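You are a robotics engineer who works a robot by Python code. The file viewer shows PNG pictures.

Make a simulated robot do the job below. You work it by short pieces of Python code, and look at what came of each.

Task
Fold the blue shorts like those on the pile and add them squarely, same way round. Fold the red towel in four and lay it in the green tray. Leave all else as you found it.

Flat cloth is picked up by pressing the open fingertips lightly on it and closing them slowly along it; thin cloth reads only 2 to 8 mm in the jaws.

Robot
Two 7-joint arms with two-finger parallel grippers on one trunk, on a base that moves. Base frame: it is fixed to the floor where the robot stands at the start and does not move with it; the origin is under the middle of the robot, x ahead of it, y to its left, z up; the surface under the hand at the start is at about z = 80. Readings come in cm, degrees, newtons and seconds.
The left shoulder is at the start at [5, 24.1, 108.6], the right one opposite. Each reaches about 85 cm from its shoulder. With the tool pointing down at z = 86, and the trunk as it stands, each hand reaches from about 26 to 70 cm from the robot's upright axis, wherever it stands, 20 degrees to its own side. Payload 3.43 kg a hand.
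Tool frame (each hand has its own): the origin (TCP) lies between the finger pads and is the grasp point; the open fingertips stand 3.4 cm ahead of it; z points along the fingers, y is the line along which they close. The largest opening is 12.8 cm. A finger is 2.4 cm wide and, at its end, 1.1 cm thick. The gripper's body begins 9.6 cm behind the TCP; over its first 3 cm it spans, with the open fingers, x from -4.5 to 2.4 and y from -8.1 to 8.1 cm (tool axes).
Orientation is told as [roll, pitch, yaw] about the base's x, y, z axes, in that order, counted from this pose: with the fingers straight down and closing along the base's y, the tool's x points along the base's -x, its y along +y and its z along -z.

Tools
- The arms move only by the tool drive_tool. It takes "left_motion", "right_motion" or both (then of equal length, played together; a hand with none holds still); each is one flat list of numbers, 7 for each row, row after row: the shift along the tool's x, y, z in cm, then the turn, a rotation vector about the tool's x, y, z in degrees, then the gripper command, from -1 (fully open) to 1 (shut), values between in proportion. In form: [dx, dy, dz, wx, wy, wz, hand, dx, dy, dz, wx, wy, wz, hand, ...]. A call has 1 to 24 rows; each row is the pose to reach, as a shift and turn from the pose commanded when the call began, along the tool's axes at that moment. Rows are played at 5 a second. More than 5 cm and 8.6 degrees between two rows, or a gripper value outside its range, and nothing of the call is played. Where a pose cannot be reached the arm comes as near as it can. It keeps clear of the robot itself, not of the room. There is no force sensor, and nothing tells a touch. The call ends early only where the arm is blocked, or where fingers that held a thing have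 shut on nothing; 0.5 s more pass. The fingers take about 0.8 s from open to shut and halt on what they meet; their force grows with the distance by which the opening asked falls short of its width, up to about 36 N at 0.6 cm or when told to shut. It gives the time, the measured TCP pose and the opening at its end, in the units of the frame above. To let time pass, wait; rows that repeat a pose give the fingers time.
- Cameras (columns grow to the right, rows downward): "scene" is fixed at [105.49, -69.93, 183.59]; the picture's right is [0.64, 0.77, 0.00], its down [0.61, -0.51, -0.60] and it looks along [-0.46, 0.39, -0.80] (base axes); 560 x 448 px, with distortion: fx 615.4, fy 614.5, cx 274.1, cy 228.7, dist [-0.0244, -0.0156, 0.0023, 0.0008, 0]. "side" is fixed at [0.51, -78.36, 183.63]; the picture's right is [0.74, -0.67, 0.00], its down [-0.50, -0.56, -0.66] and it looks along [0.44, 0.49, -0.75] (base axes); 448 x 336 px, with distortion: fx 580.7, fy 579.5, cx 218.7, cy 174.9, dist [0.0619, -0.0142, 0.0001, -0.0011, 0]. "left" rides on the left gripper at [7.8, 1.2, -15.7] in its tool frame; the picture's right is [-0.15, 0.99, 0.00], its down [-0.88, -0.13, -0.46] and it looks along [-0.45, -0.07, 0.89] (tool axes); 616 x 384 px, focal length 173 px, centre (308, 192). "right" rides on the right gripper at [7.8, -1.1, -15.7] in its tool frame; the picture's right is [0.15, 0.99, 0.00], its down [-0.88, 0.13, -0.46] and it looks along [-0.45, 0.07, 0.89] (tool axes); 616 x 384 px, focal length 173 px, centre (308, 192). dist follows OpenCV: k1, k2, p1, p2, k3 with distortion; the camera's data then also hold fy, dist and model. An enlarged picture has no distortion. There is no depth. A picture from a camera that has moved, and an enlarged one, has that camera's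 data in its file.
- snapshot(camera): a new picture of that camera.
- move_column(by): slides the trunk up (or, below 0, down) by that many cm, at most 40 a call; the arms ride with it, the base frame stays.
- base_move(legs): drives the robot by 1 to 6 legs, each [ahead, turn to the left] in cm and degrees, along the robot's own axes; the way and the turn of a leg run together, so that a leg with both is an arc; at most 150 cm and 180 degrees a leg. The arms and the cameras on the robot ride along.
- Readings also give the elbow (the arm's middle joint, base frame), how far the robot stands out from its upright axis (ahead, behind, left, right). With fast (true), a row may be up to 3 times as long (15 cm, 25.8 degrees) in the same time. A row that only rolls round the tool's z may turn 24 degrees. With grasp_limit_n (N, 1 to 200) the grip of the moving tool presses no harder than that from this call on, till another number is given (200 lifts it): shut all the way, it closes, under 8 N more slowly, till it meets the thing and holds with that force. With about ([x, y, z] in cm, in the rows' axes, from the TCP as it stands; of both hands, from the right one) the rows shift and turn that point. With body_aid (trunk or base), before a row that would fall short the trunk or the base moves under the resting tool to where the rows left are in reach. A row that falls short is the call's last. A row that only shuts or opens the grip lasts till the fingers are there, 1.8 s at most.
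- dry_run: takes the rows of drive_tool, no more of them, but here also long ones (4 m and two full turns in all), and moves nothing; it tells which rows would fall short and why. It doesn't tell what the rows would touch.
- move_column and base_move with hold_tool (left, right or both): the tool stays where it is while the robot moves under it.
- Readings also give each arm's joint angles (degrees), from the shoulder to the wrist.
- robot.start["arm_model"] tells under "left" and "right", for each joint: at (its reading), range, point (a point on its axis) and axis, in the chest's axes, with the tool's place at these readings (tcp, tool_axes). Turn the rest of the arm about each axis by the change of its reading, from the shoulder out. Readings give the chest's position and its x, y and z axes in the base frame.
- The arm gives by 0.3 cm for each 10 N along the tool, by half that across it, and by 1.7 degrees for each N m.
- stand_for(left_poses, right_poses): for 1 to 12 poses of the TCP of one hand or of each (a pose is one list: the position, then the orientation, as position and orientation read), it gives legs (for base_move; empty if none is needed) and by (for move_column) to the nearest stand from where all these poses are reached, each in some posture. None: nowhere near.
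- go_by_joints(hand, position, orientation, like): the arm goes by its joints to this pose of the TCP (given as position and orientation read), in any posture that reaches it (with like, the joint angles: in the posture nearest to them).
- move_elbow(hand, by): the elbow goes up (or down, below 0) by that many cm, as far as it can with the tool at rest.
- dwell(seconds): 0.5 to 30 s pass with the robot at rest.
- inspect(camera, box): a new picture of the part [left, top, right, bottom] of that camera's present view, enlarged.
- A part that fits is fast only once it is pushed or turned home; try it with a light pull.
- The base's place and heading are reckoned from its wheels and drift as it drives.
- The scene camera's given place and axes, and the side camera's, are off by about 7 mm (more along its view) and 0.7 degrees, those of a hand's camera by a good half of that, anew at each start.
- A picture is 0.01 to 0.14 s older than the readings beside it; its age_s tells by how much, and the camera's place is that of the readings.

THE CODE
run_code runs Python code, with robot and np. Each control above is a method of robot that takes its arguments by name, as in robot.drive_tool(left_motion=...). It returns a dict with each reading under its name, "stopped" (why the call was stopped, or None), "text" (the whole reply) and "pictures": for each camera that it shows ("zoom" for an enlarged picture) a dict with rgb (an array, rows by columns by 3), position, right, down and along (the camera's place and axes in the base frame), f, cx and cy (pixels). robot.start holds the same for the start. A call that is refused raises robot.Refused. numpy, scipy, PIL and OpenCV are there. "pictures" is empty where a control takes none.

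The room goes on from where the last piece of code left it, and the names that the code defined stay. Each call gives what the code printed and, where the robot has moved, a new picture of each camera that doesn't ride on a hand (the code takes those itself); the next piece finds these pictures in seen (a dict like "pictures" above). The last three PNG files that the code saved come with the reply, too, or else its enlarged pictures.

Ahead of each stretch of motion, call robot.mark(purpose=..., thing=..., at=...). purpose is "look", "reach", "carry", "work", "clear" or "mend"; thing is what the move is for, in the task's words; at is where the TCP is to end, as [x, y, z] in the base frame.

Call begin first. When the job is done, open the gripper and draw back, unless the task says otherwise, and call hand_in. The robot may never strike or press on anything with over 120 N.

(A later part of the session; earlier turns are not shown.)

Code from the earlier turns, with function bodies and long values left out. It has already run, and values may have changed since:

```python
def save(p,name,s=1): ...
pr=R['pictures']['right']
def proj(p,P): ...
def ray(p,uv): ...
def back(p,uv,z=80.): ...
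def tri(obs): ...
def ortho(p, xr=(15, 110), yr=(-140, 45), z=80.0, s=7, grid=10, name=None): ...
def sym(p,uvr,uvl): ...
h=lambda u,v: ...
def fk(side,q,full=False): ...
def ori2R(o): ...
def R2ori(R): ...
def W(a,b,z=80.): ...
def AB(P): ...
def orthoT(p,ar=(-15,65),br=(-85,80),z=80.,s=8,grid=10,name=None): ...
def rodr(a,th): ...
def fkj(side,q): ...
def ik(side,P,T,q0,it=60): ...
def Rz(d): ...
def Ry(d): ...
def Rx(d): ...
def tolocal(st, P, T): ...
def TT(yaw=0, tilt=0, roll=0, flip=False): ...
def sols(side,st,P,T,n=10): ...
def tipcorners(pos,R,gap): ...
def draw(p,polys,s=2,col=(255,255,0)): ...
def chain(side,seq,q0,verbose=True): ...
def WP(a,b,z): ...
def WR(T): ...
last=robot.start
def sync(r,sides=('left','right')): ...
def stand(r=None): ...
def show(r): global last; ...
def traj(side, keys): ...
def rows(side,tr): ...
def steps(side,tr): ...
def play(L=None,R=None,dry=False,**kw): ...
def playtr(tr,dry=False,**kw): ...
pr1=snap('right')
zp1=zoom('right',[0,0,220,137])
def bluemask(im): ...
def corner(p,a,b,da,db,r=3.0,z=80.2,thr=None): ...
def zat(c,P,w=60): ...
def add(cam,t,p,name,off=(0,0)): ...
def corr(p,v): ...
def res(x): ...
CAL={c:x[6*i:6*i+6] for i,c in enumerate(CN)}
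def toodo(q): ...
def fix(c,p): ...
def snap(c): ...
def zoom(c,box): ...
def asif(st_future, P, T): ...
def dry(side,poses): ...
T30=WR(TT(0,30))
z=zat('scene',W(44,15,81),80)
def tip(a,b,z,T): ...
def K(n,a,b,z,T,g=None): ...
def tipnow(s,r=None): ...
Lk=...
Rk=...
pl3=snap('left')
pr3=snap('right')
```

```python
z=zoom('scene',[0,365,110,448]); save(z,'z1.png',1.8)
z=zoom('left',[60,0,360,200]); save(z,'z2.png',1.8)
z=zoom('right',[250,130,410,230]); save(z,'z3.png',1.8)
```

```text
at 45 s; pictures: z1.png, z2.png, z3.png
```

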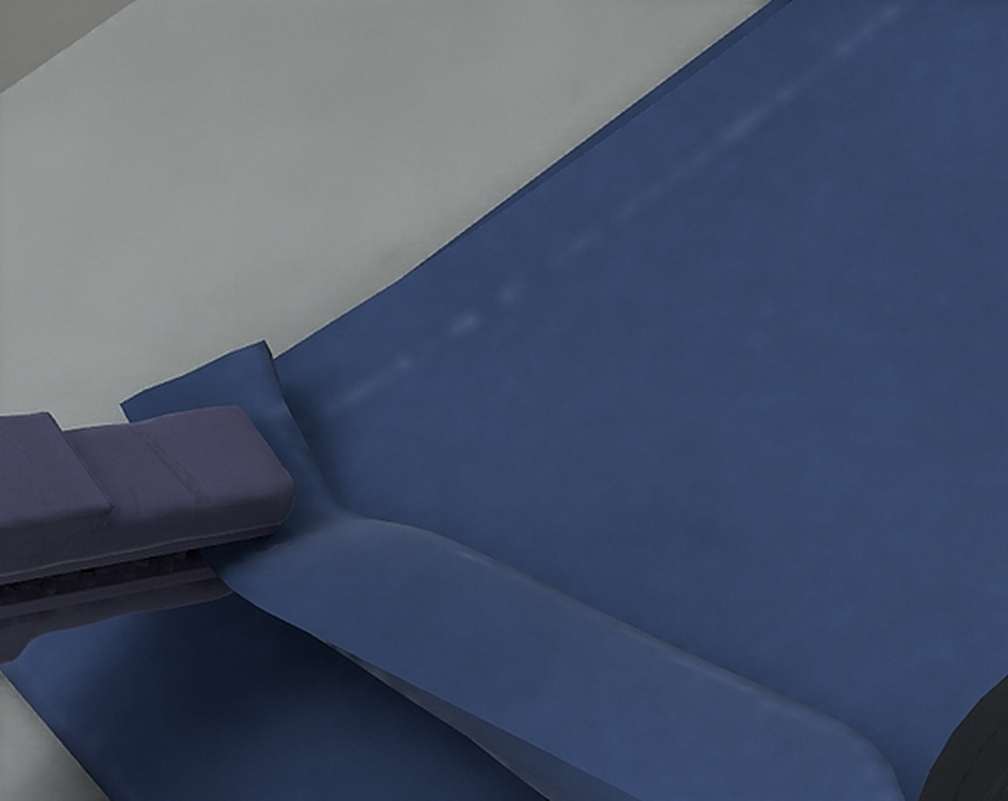

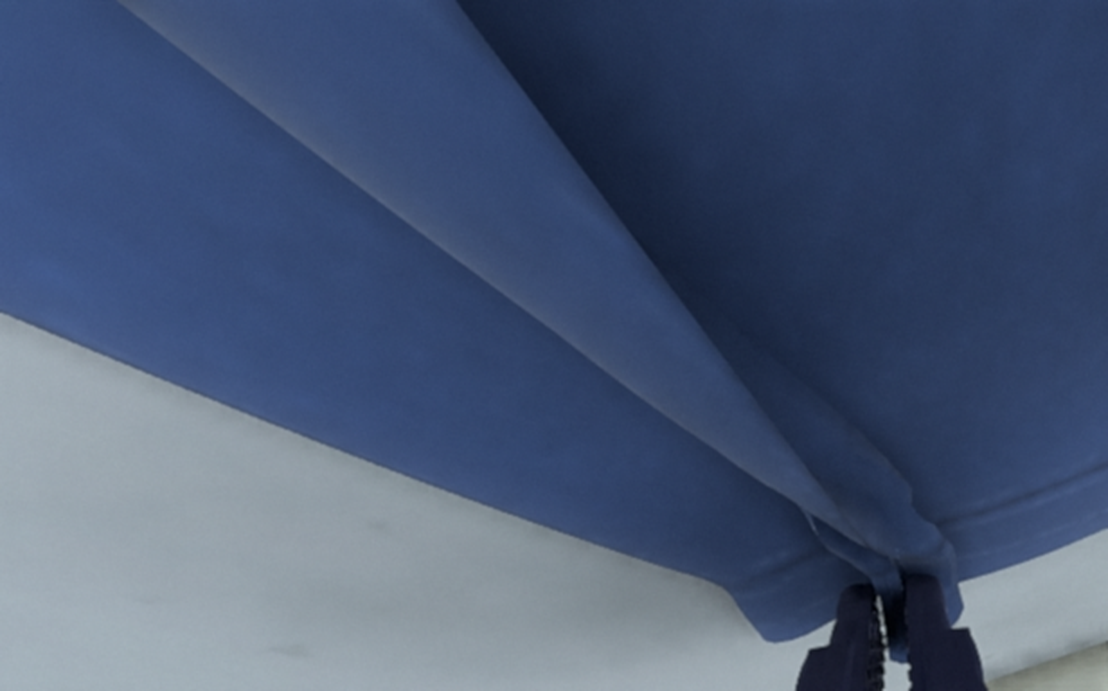

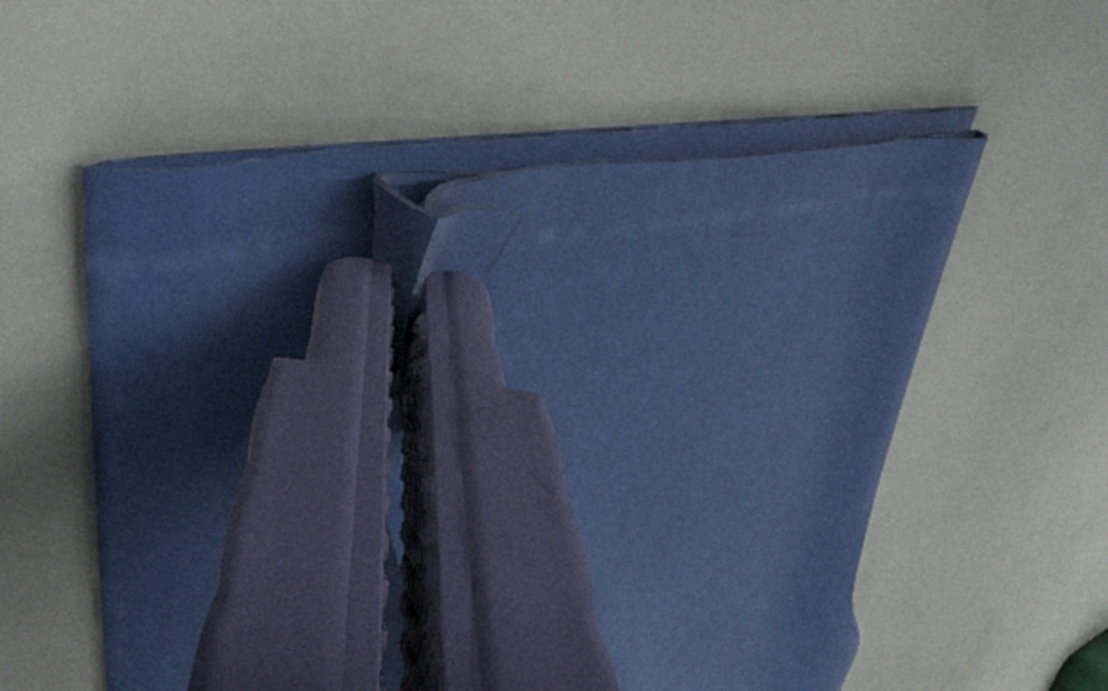

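```python
robot.mark(purpose='clear',thing='blue shorts',at=list(W(8,-33,97)))
Rk=[K(3,1.8,-27.3,81.3,TT(roll=18),0),K(3,1.8,-27.6,81.15,TT(roll=2),2.4),K(1,1.8,-28.2,81.15,TT(roll=0),2.4),K(4,1.8,-33.2,81.2,TT(roll=0),2.4),K(3,3,-34,86,TT(),2.4),K(4,8,-33,94,TT(),2.4)]
Lk=[K(3,45.2,-15.3,82.0,TT(0,41,6),0),K(3,45.2,-15.5,82.2,TT(0,41,0),3.0),K(1,45.2,-15.8,82.4,TT(0,41,0),3.0),K(4,45.0,-18.5,83.6,TT(0,41,-3),3.0),K(3,43,-17,88,TT(0,38,0),3.0),K(4,38,-10,94,TT(0,25,0),3.0)]
r=play(L=Lk,R=Rk,dry=True)
if 'every row is in reach' in r['text']:
    r=play(L=Lk,R=Rk)
    pl4=snap('left'); save(pl4,'l.png',2); pr4=snap('right'); save(pr4,'r.png',2)
    orthoT(pr4,(-12,55),(-75,10),80.5,12,5,'o1.png')
```

```text
rows 18 {'left': (np.float64(3.2), np.float64(3.3)), 'right': (np.float64(2.8), np.float64(7.3))}
every row is in reach
rows 18 {'left': (np.float64(3.2), np.float64(3.3)), 'right': (np.float64(2.8), np.float64(7.3))}
t 48.7 stopped None stand [-29.1   1.5 -26.6 108.8]
  left ab [ 36.59 -10.03  97.07] ori [0.0, -25.2, 3.1] gap 3.04 q [105.2, 24.1, -97.4, 71.0, -100.7, 86.0, -106.9] err [ 0.02 -0.03 -0.01]
  right ab [  7.96 -33.04  97.48] ori [0.2, -0.1, 2.8] gap 2.44 q [99.5, 30.7, -81.2, 88.3, -82.0, 103.7, -147.2] err [-0.04 -0.04  0.08]
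at 49 s; pictures: scene, side, l.png, r.png, o1.png
```

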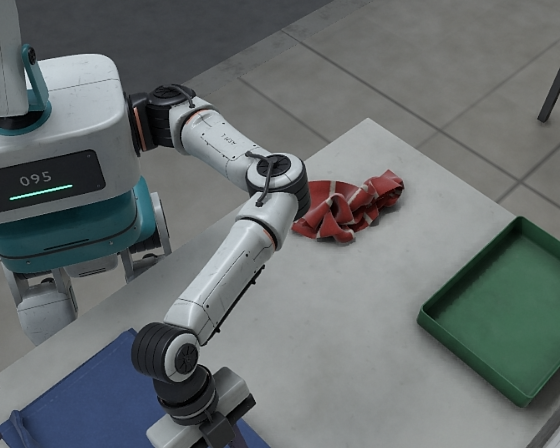

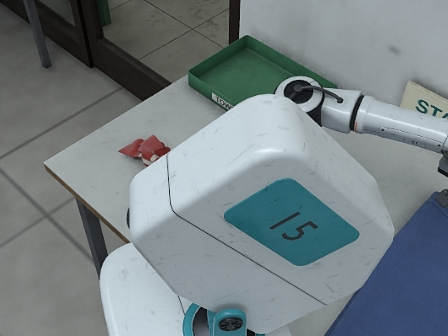

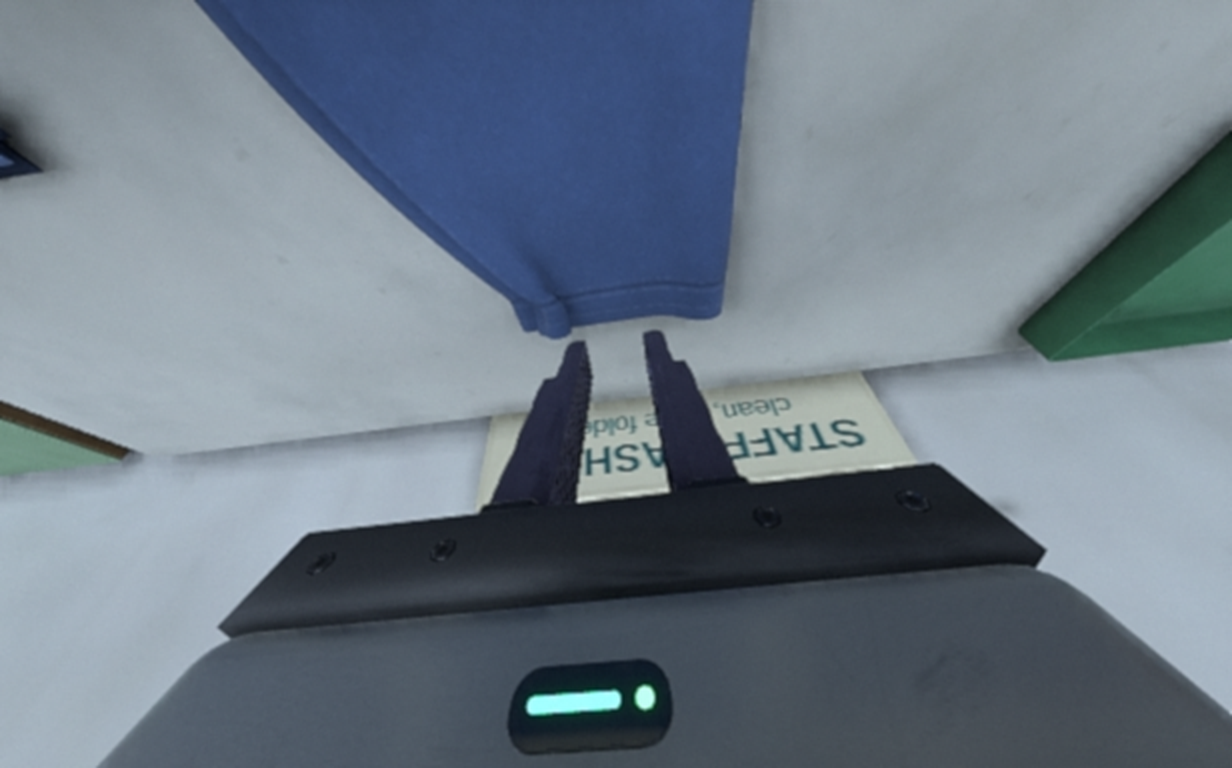

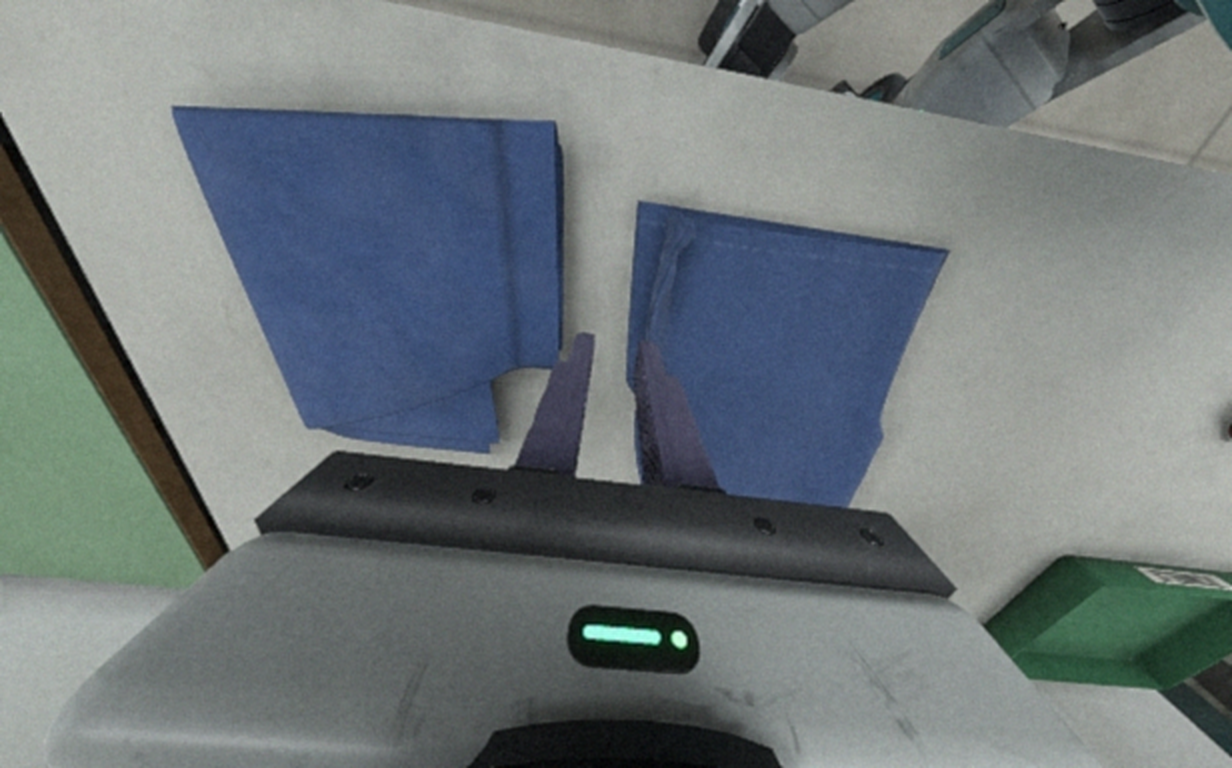

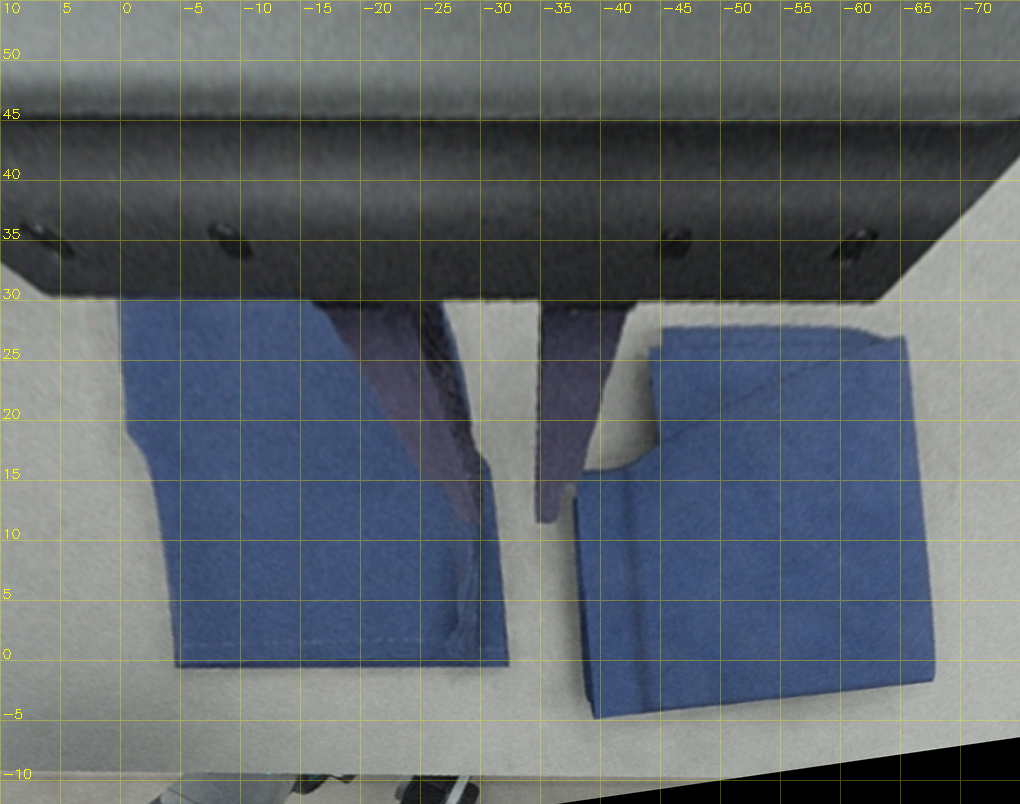

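```python
z=zoom('right',[305,92,385,190]); save(z,'z1.png',1.8)
z=zoom('left',[225,110,305,180]); save(z,'z2.png',1.8)
z=zoom('scene',[0,385,80,448]); save(z,'z3.png',1.8)
zp4=zoom('right',[70,40,300,240])
```

```text
at 49 s; pictures: z1.png, z2.png, z3.png
```

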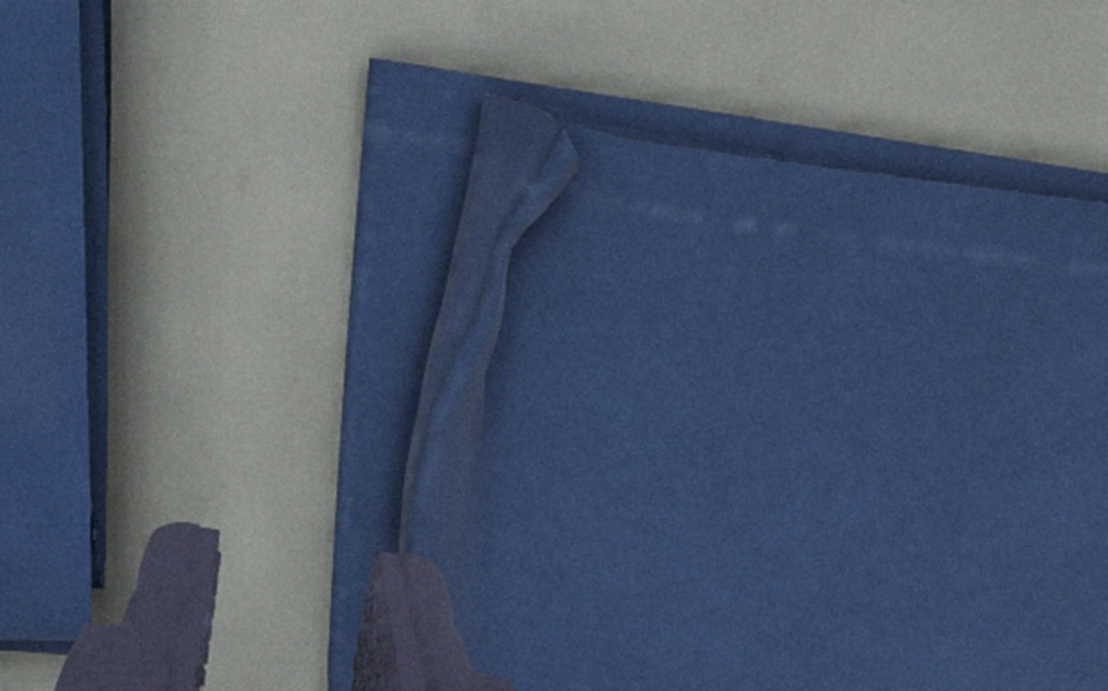

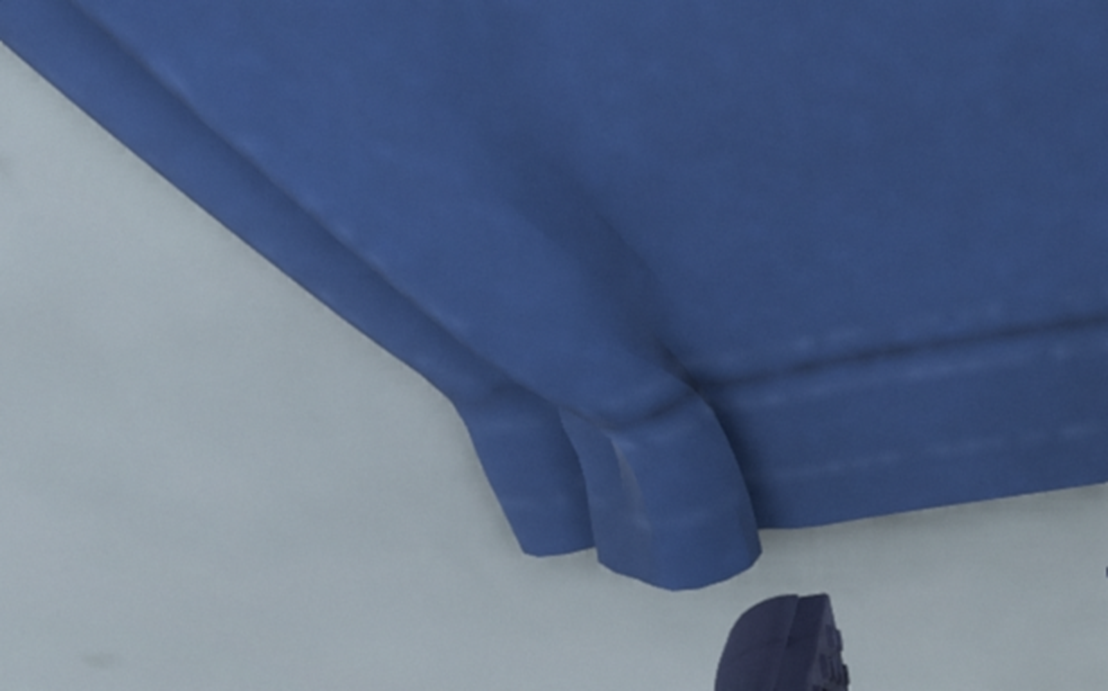

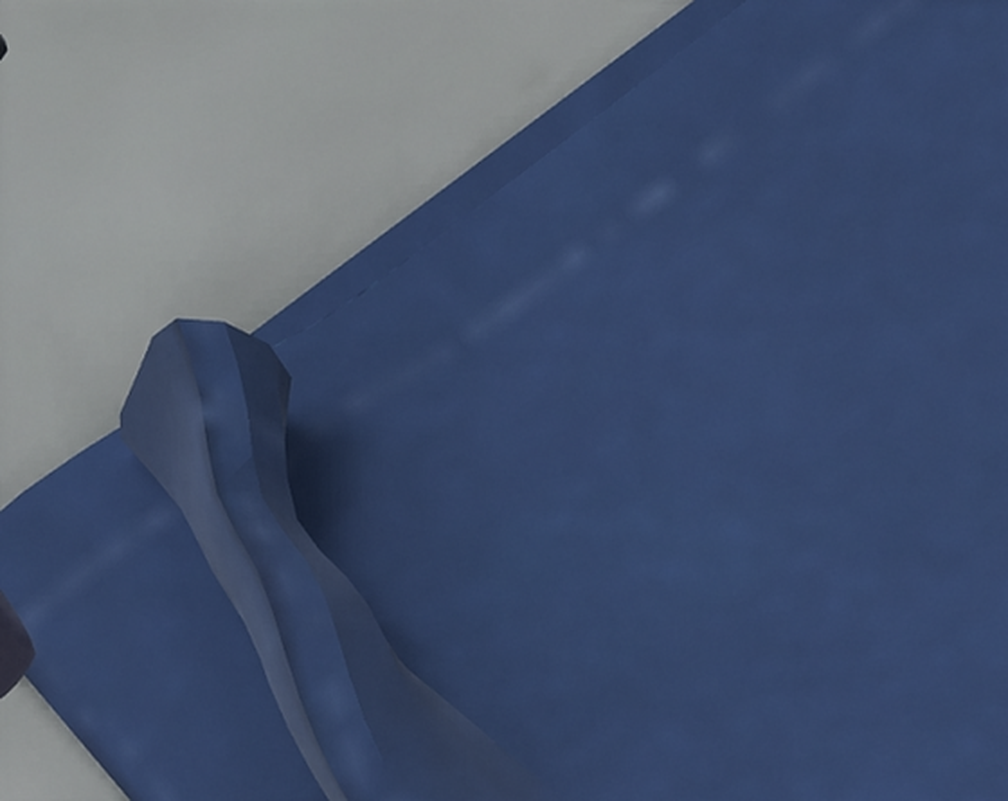

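```python
X,e=tri([(pr3,(339/2,203/2)),(pr4,(555/2,122/2))]); print('waist-centre corner',AB(X).round(2),e)
X,e=tri([(pr1,(388/2,82/2)),(pr4,(558/2,366/2))]); print('waist-side corner',AB(X).round(2),e)
save(zp4,'z1.png',2)
orthoT(zp4,(-8,32),(-70,-33),83.0,24,2,'o1.png')
orthoT(zp1,(5,32),(-70,-33),82.0,24,2,'o2.png')
```

```text
waist-centre corner [ -4.63 -39.11  82.27] [array([-1.3,  1.2]), array([ 0.5, -0.5])]
waist-side corner [ 14.85 -37.73  81.48] [array([-0.7,  0.1]), array([ 0.4, -0.4])]
at 49 s; pictures: z1.png, o1.png, o2.png
```

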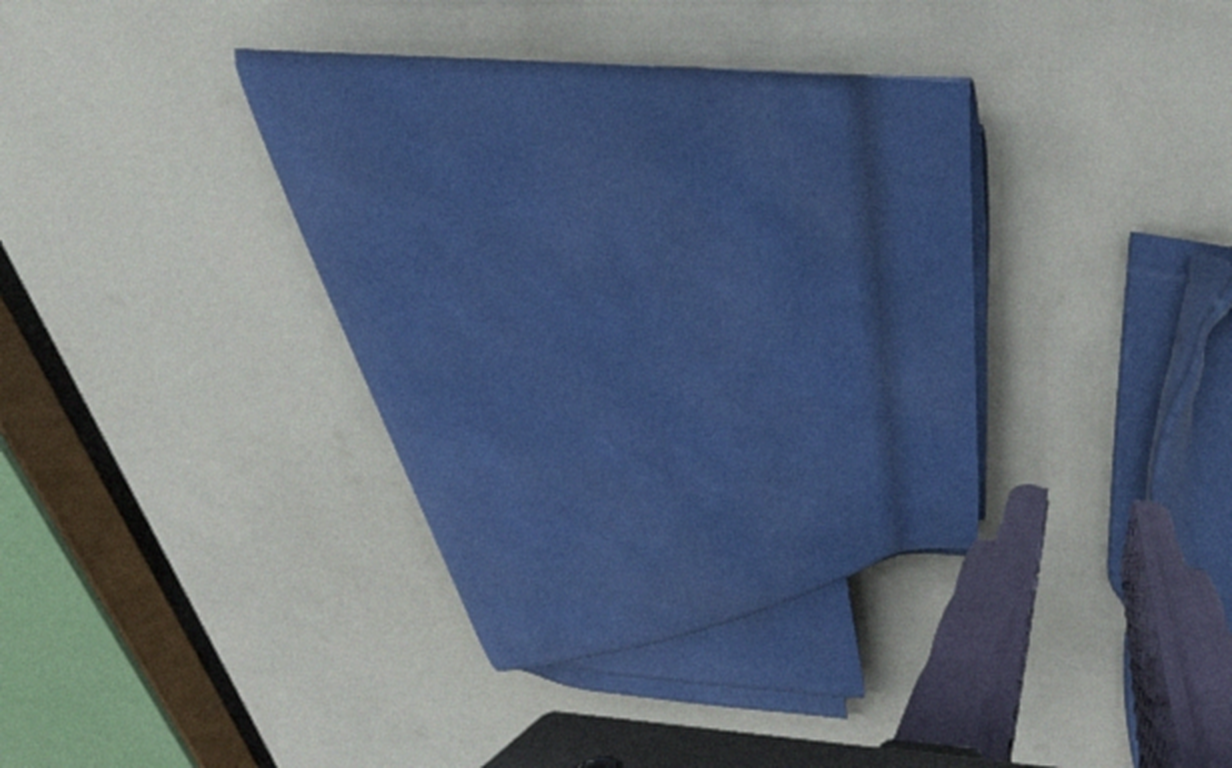

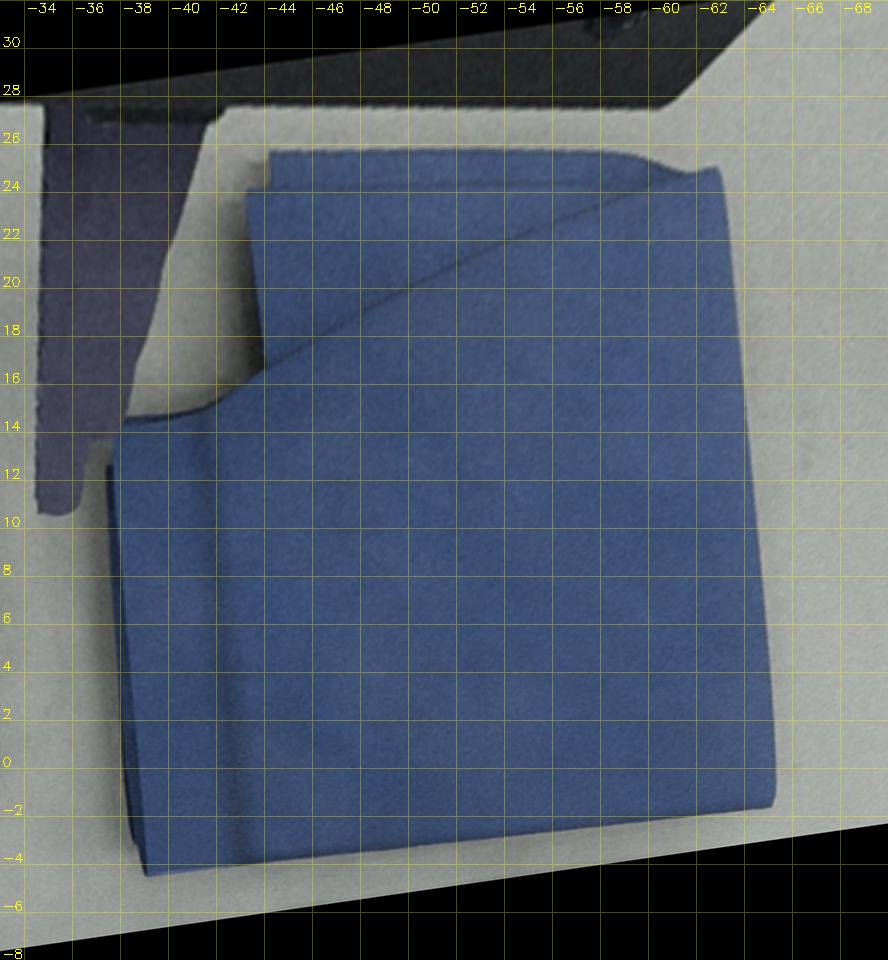

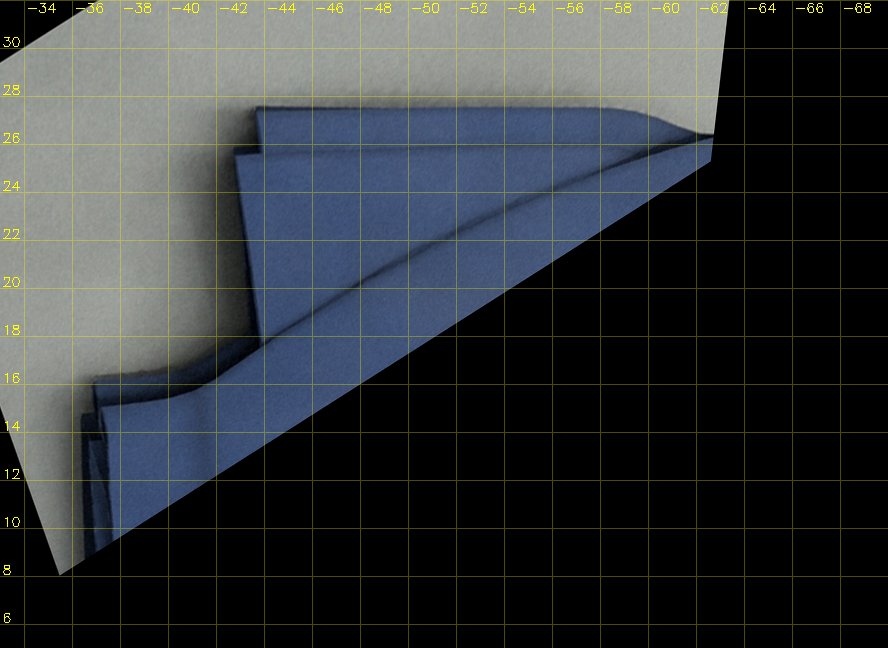

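```python
prc=fix('right',pr) if False else corr(pr,CAL['right'])
print('far corner',[AB(tri([(pl4,(133/2,455/2)),(toodo(prc),(31/2,603/2))])[0]).round(1)])
for uv in [(0,112),(228,552),(0,232),(205,572)]: print(uv,AB(back(pr4,np.array(uv)/2,80)).round(1))
for uv in [(0,400),(133,455),(120,460),(0,475)]: print(uv,AB(back(pl4,np.array(uv)/2,80)).round(1))
z=zoom('right',[0,40,160,330]); save(z,'z1.png',1.5)
z=zoom('left',[0,170,130,270]); save(z,'z2.png',1.5)
orthoT(prc,(-60,65),(-180,0),80,5,10,'o1.png')
```

```text
far corner [array([ 62.3, -87.6,  77.9])]
(0, 112) [  0.5 -81.2  80. ]
(228, 552) [ 51.1 -82.4  80. ]
(0, 232) [  9.7 -86.7  80. ]
(205, 572) [ 56.3 -87.3  80. ]
(0, 400) [ 46.5 -81.4  80. ]
(133, 455) [ 60.1 -83.1  80. ]
(120, 460) [ 60.9 -86.4  80. ]
(0, 475) [  60.8 -106.5   80. ]
at 49 s; pictures: z1.png, z2.png, o1.png
```

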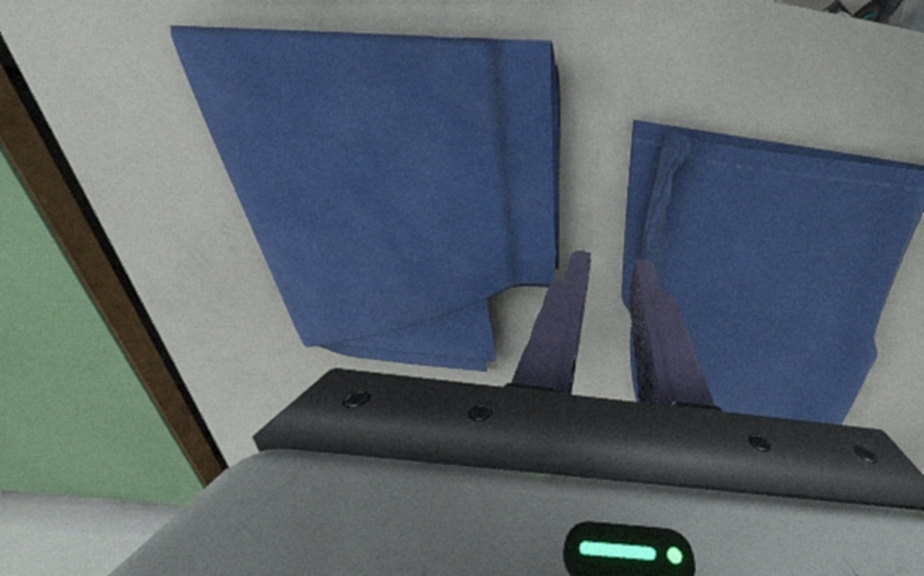

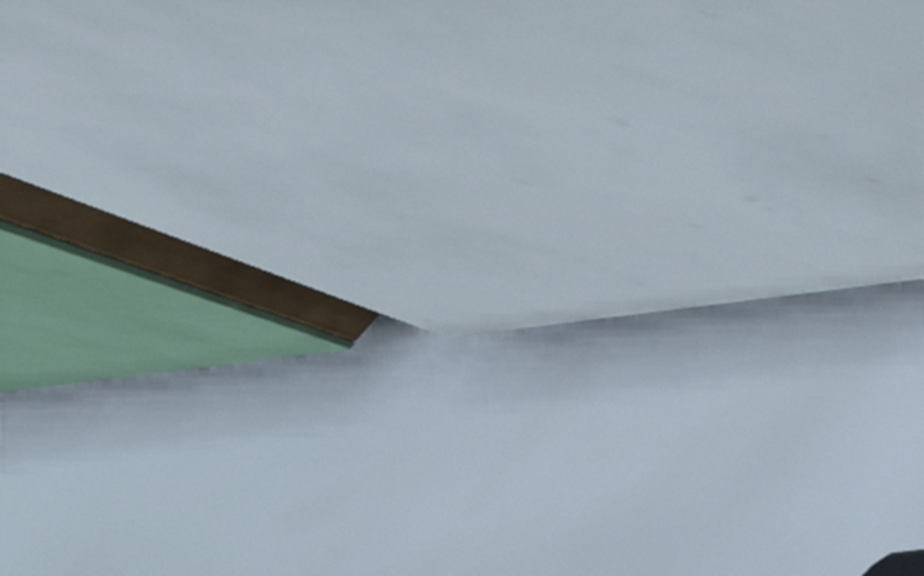

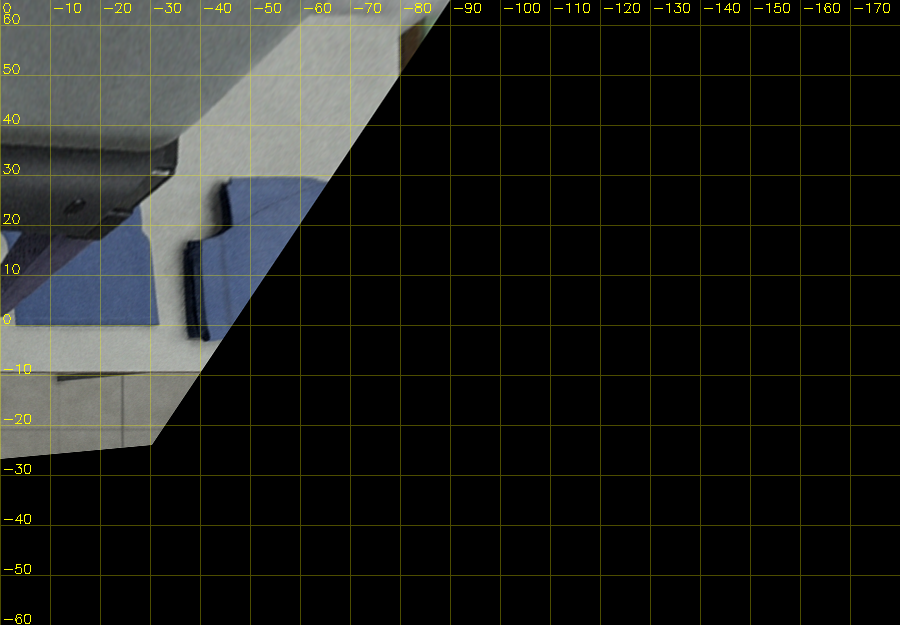

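```python
robot.mark(purpose='work',thing='blue shorts (smooth the hem corner)',at=list(W(3.2,-33,84)))
T90=TT(90)
Rk=[K(7,4,-26,86,TT(62),3.4),K(4,3.2,-24.8,80.9,T90,3.4),K(1,3.2,-25.4,80.62,T90,3.4),K(8,3.2,-33.2,80.55,T90,3.4),K(2,3.8,-33.8,84,T90,3.4)]
Lk=[K(11,29,0,95,TT(45,12),5),K(11,20,-3,92,T90,7)]
r=play(L=Lk,R=Rk,dry=True)
if 'every row is in reach' in r['text']:
    r=play(L=Lk,R=Rk)
    robot.mark(purpose='reach',thing='blue shorts (line of the cross fold)',at=list(W(19.8,-25,84)))
    r=play(R=[K(7,19.8,-25,90,T90,7)],L=[K(7,19.8,-4.7,90,T90,7)])
    pl5=snap('left'); pr5=snap('right'); save(pr5,'r.png',2)
    orthoT(pr5,(-6,52),(-45,5),80.5,16,2,'o1.png'); orthoT(pl5,(-6,52),(-45,5),80.5,16,2,'o2.png')
```

```text
rows 22 {'left': (np.float64(1.6), np.float64(4.2)), 'right': (np.float64(2.3), np.float64(8.9))}
right hand would fall short: row 5, 6, 7, 8, 9, 10, 11, 12, 13, 14, 15, 16, 17, 18, 19, 20, 21, 22 (row 5: joint 7 at its end (1 is at the shoulder); short by 1.1 cm and 6.0 degrees; another posture of the arm reaches the last pose; with body_aid the robot looks for a place from which the rows are in reach)
at 49 s; pictures: scene, side
```

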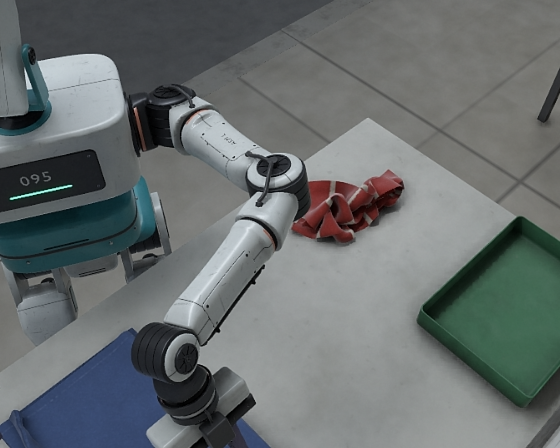

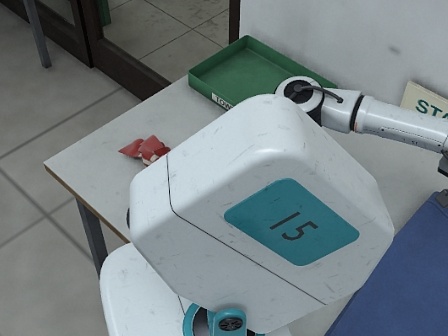

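```python
PA=5.3; Cc=np.array([-1.7,-66.2]); uu=np.array([np.cos(np.radians(PA)),np.sin(np.radians(PA))]); vv=np.array([-uu[1],uu[0]])
TLp=Rx(-12)@TT(90); TRp=TT(-90)        # pinch orientations: the left leans 12 deg away from the right
def lay(side,v,z,roll):
    off=4.0 if side=='left' else 25.0
    ab=Cc+off*uu+v*vv
    T=Rz(PA)@Rx(roll)@Rz(90)@(TLp if side=='left' else TRp)
    return np.r_[ab,z]-3.4*T[:,2],T
s=stand(); sU=(s[0],s[1],s[2],s[3]+12)
for a0,b0,th in[(-31,-62,0),(-31,-68,10),(-31,-76,22)]:
    s3=(a0,b0,th,s[3]+12); print('=====',s3)
    chain('left',[(s,(19.8,-3.5,84),TLp),(s,(19.8,-3.5,101),TLp),(s3,*lay('left',33,109,30)),(s3,*lay('left',18,96,30)),(s3,*lay('left',3,83,30))],last['left_joint angles'])
    chain('right',[(s,(19.8,-25.2,84),TRp),(s,(19.8,-25.2,101),TRp),(s3,*lay('right',33,109,42)),(s3,*lay('right',18,96,36)),(s3,*lay('right',3,83,35))],last['right_joint angles'])
```

```text
===== (-31, -62, 0, 120.77)
left -26.6 [20. -4. 84.] loc [ 46.  17. -25.] err 0.0 [ 89.  50. -92. 108. -90.  76.  -5.] elb [27. 46. -0.] wr [44. 22. -2.] d 38.9
left -26.6 [ 20.  -4. 101.] loc [46. 17. -8.] err 0.0 [106.  46. -82. 101. -74.  94.  -5.] elb [27. 45.  6.] wr [44. 22. 15.] d 41.8
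left 0 [ -1. -35. 112.] loc [30. 27. -9.] err 0.0 [ 133.   46. -105.  139.  -70.  110.   87.] elb [22. 45. 15.] wr [26. 15. 11.] d 25.2
left 0 [  0. -50.  99.] loc [ 31.  12. -22.] err 0.0 [ 113.    8. -112.  123.  -79.   95.  110.] elb [34. 27. 12.] wr [27.  0. -2.] d 32.6
left 0 [  1. -65.  86.] loc [ 32.  -3. -35.] err 0.0 [  86.  -19. -115.   85.  -93.   98.  107.] elb [34. 13. -3.] wr [ 29. -15. -15.] d 47.7
right -26.6 [ 20. -25.  84.] loc [ 56.  -2. -25.] err 0.0 [ 89.   5. -90.  58. -91.  89. -64.] elb [ 36. -25.  -1.] wr [56. -2. -1.] d 55.3
right -26.6 [ 20. -25. 101.] loc [56. -2. -8.] err 0.0 [105.   0. -84.  47. -84. 105. -68.] elb [ 35. -22.   8.] wr [56. -2. 16.] d 57.5
right 0 [ 20. -33. 112.] loc [51. 29. -9.] err 1.5 [  99.  -18.  -90.   38.  -55.   60. -134.] elb [ 33. -12.   5.] wr [51. 11.  8.] d 58.9
right 0 [ 22. -48.  99.] loc [ 53.  14. -22.] err 0.0 [  91.    3.  -98.   60.  -60.   57. -137.] elb [ 36. -24.   0.] wr [54.  0. -3.] d 54.8
right 0 [ 23. -63.  86.] loc [ 54.  -1. -35.] err 0.0 [  78.   21. -100.   65.  -61.   53. -155.] elb [ 34. -33.  -6.] wr [ 55. -14. -16.] d 53.6
===== (-31, -68, 10, 120.77)
left -26.6 [20. -4. 84.] loc [ 46.  17. -25.] err 0.0 [ 89.  50. -92. 108. -90.  76.  -5.] elb [27. 46. -0.] wr [44. 22. -2.] d 38.9
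left -26.6 [ 20.  -4. 101.] loc [46. 17. -8.] err 0.0 [106.  46. -82. 101. -74.  94.  -5.] elb [27. 45.  6.] wr [44. 22. 15.] d 41.8
left 10 [ -1. -35. 112.] loc [35. 28. -9.] err 0.0 [ 125.   48. -101.  134.  -82.  112.   71.] elb [23. 46. 12.] wr [29. 17. 11.] d 27.7
left 10 [  0. -50.  99.] loc [ 34.  13. -22.] err 0.0 [ 107.   13. -108.  124.  -89.  101.  100.] elb [35. 29.  8.] wr [28.  2. -2.] d 32.2
left 10 [  1. -65.  86.] loc [ 33.  -2. -35.] err 0.0 [  88.  -18. -116.   90.  -96.   96.  102.] elb [34. 13. -2.] wr [ 27. -13. -15.] d 45.8
right -26.6 [ 20. -25.  84.] loc [ 56.  -2. -25.] err 0.0 [ 89.   5. -90.  58. -91.  89. -64.] elb [ 36. -25.  -1.] wr [56. -2. -1.] d 55.3
right -26.6 [ 20. -25. 101.] loc [56. -2. -8.] err 0.0 [105.   0. -84.  47. -84. 105. -68.] elb [ 35. -22.   8.] wr [56. -2. 16.] d 57.5
right 10 [ 20. -33. 112.] loc [57. 25. -9.] err 1.2 [  99.  -16.  -90.   35.  -58.   59. -129.] elb [ 34. -14.   5.] wr [54.  8.  8.] d 59.3
right 10 [ 22. -48.  99.] loc [ 55.  11. -22.] err 0.0 [  91.    9.  -99.   65.  -64.   53. -128.] elb [ 36. -27.   0.] wr [54. -3. -3.] d 53.6
right 10 [ 23. -63.  86.] loc [ 54.  -4. -35.] err 0.0 [  79.   29. -102.   75.  -66.   46. -143.] elb [ 32. -37.  -6.] wr [ 53. -18. -16.] d 50.9
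===== (-31, -76, 22, 120.77)
left -26.6 [20. -4. 84.] loc [ 46.  17. -25.] err 0.0 [ 89.  50. -92. 108. -90.  76.  -5.] elb [27. 46. -0.] wr [44. 22. -2.] d 38.9
left -26.6 [ 20.  -4. 101.] loc [46. 17. -8.] err 0.0 [106.  46. -82. 101. -74.  94.  -5.] elb [27. 45.  6.] wr [44. 22. 15.] d 41.8
left 22 [ -1. -35. 112.] loc [43. 27. -9.] err 0.0 [114.  48. -95. 123. -97. 110.  49.] elb [25. 46.  9.] wr [35. 18. 11.] d 32.6
left 22 [  0. -50.  99.] loc [ 39.  13. -22.] err 0.0 [  99.   19. -102.  122. -102.  106.   81.] elb [35. 32.  4.] wr [31.  3. -2.] d 33.2
left 22 [  1. -65.  86.] loc [ 34.  -2. -35.] err 0.0 [  82.  -12. -111.   96. -111.  102.   91.] elb [35. 16. -5.] wr [ 26. -11. -15.] d 43.9
right -26.6 [ 20. -25.  84.] loc [ 56.  -2. -25.] err 0.0 [ 89.   5. -90.  58. -91.  89. -64.] elb [ 36. -25.  -1.] wr [56. -2. -1.] d 55.3
right -26.6 [ 20. -25. 101.] loc [56. -2. -8.] err 0.0 [105.   0. -84.  47. -84. 105. -68.] elb [ 35. -22.   8.] wr [56. -2. 16.] d 57.5
right 22 [ 20. -33. 112.] loc [64. 20. -9.] err 1.1 [  98.  -17.  -90.   23.  -60.   59. -128.] elb [ 34. -13.   4.] wr [58.  5.  8.] d 60.5
right 22 [ 22. -48.  99.] loc [ 59.   6. -22.] err 0.0 [  92.   13. -100.   66.  -68.   49. -118.] elb [ 36. -29.   1.] wr [55. -7. -3.] d 53.3
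right 22 [ 23. -63.  86.] loc [ 55.  -8. -35.] err 0.0 [  81.   35. -105.   81.  -72.   39. -129.] elb [ 31. -40.  -5.] wr [ 51. -21. -16.] d 48.9
at 49 s; pictures: none, as the robot has not moved
```

```python
robot.mark(purpose='work',thing='blue shorts (smooth the hem corner)',at=list(W(3.2,-33,84)))
Rk=[K(8,4,-26,85.5,TT(-66),3.4),K(3,3.2,-24.8,81.0,TRp,3.4),K(1,3.2,-25.4,80.62,TRp,3.4),K(8,3.2,-33.2,80.55,TRp,3.4),K(2,3.8,-33.8,84,TRp,3.4)]
Lk=[K(11,30,0,95,Rx(-6)@TT(45,12),5),K(11,21,0,92,TLp,6.5)]
r=play(L=Lk,R=Rk,dry=True)
if 'every row is in reach' in r['text']:
    r=play(L=Lk,R=Rk)
    robot.mark(purpose='reach',thing='blue shorts (line of the cross fold)',at=list(W(19.8,-25,84)))
    r=play(R=[K(7,19.8,-25.2,90,TRp,6.5)],L=[K(7,19.8,-3.8,90,TLp,6.5)])
    pl5=snap('left'); pr5=snap('right'); save(pr5,'r.png',2)
    orthoT(pr5,(-6,52),(-45,5),80.5,16,2,'o1.png'); orthoT(pl5,(-6,52),(-45,5),80.5,16,2,'o2.png')
```

```text
rows 22 {'left': (np.float64(1.5), np.float64(4.4)), 'right': (np.float64(2.3), np.float64(8.3))}
every row is in reach
rows 22 {'left': (np.float64(1.5), np.float64(4.4)), 'right': (np.float64(2.3), np.float64(8.3))}
t 53.4 stopped None stand [-29.1   1.5 -26.6 108.7]
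  left ab [21.01  0.64 95.3 ] ori [-0.1, 11.8, 93.3] gap 6.53 q [103.5, 55.0, -89.0, 106.9, -77.0, 87.5, -10.2] err [ 0.02 -0.06 -0.03]
  right ab [  3.85 -33.83  87.46] ori [-0.2, -0.1, -86.8] gap 3.45 q [92.3, 39.9, -88.7, 102.5, -87.6, 92.6, -54.0] err [ 0.06 -0.03  0.06]
rows 7 {'left': (np.float64(0.6), np.float64(0.0)), 'right': (np.float64(2.7), np.float64(0.0))}
t 55.3 stopped None stand [-29.1   1.5 -26.6 108.6]
  left ab [19.8  -3.1  93.32] ori [0.0, 11.8, 93.2] gap 6.53 q [101.4, 49.2, -90.1, 106.4, -79.3, 84.3, -5.6] err [ 0.01 -0.01 -0.01]
  right ab [ 19.8  -25.18  93.44] ori [0.0, 0.0, -86.9] gap 6.53 q [98.3, 3.2, -87.9, 53.8, -84.7, 97.0, -65.5] err [-0.    0.02  0.04]
at 55 s; pictures: scene, side, r.png, o1.png, o2.png
```

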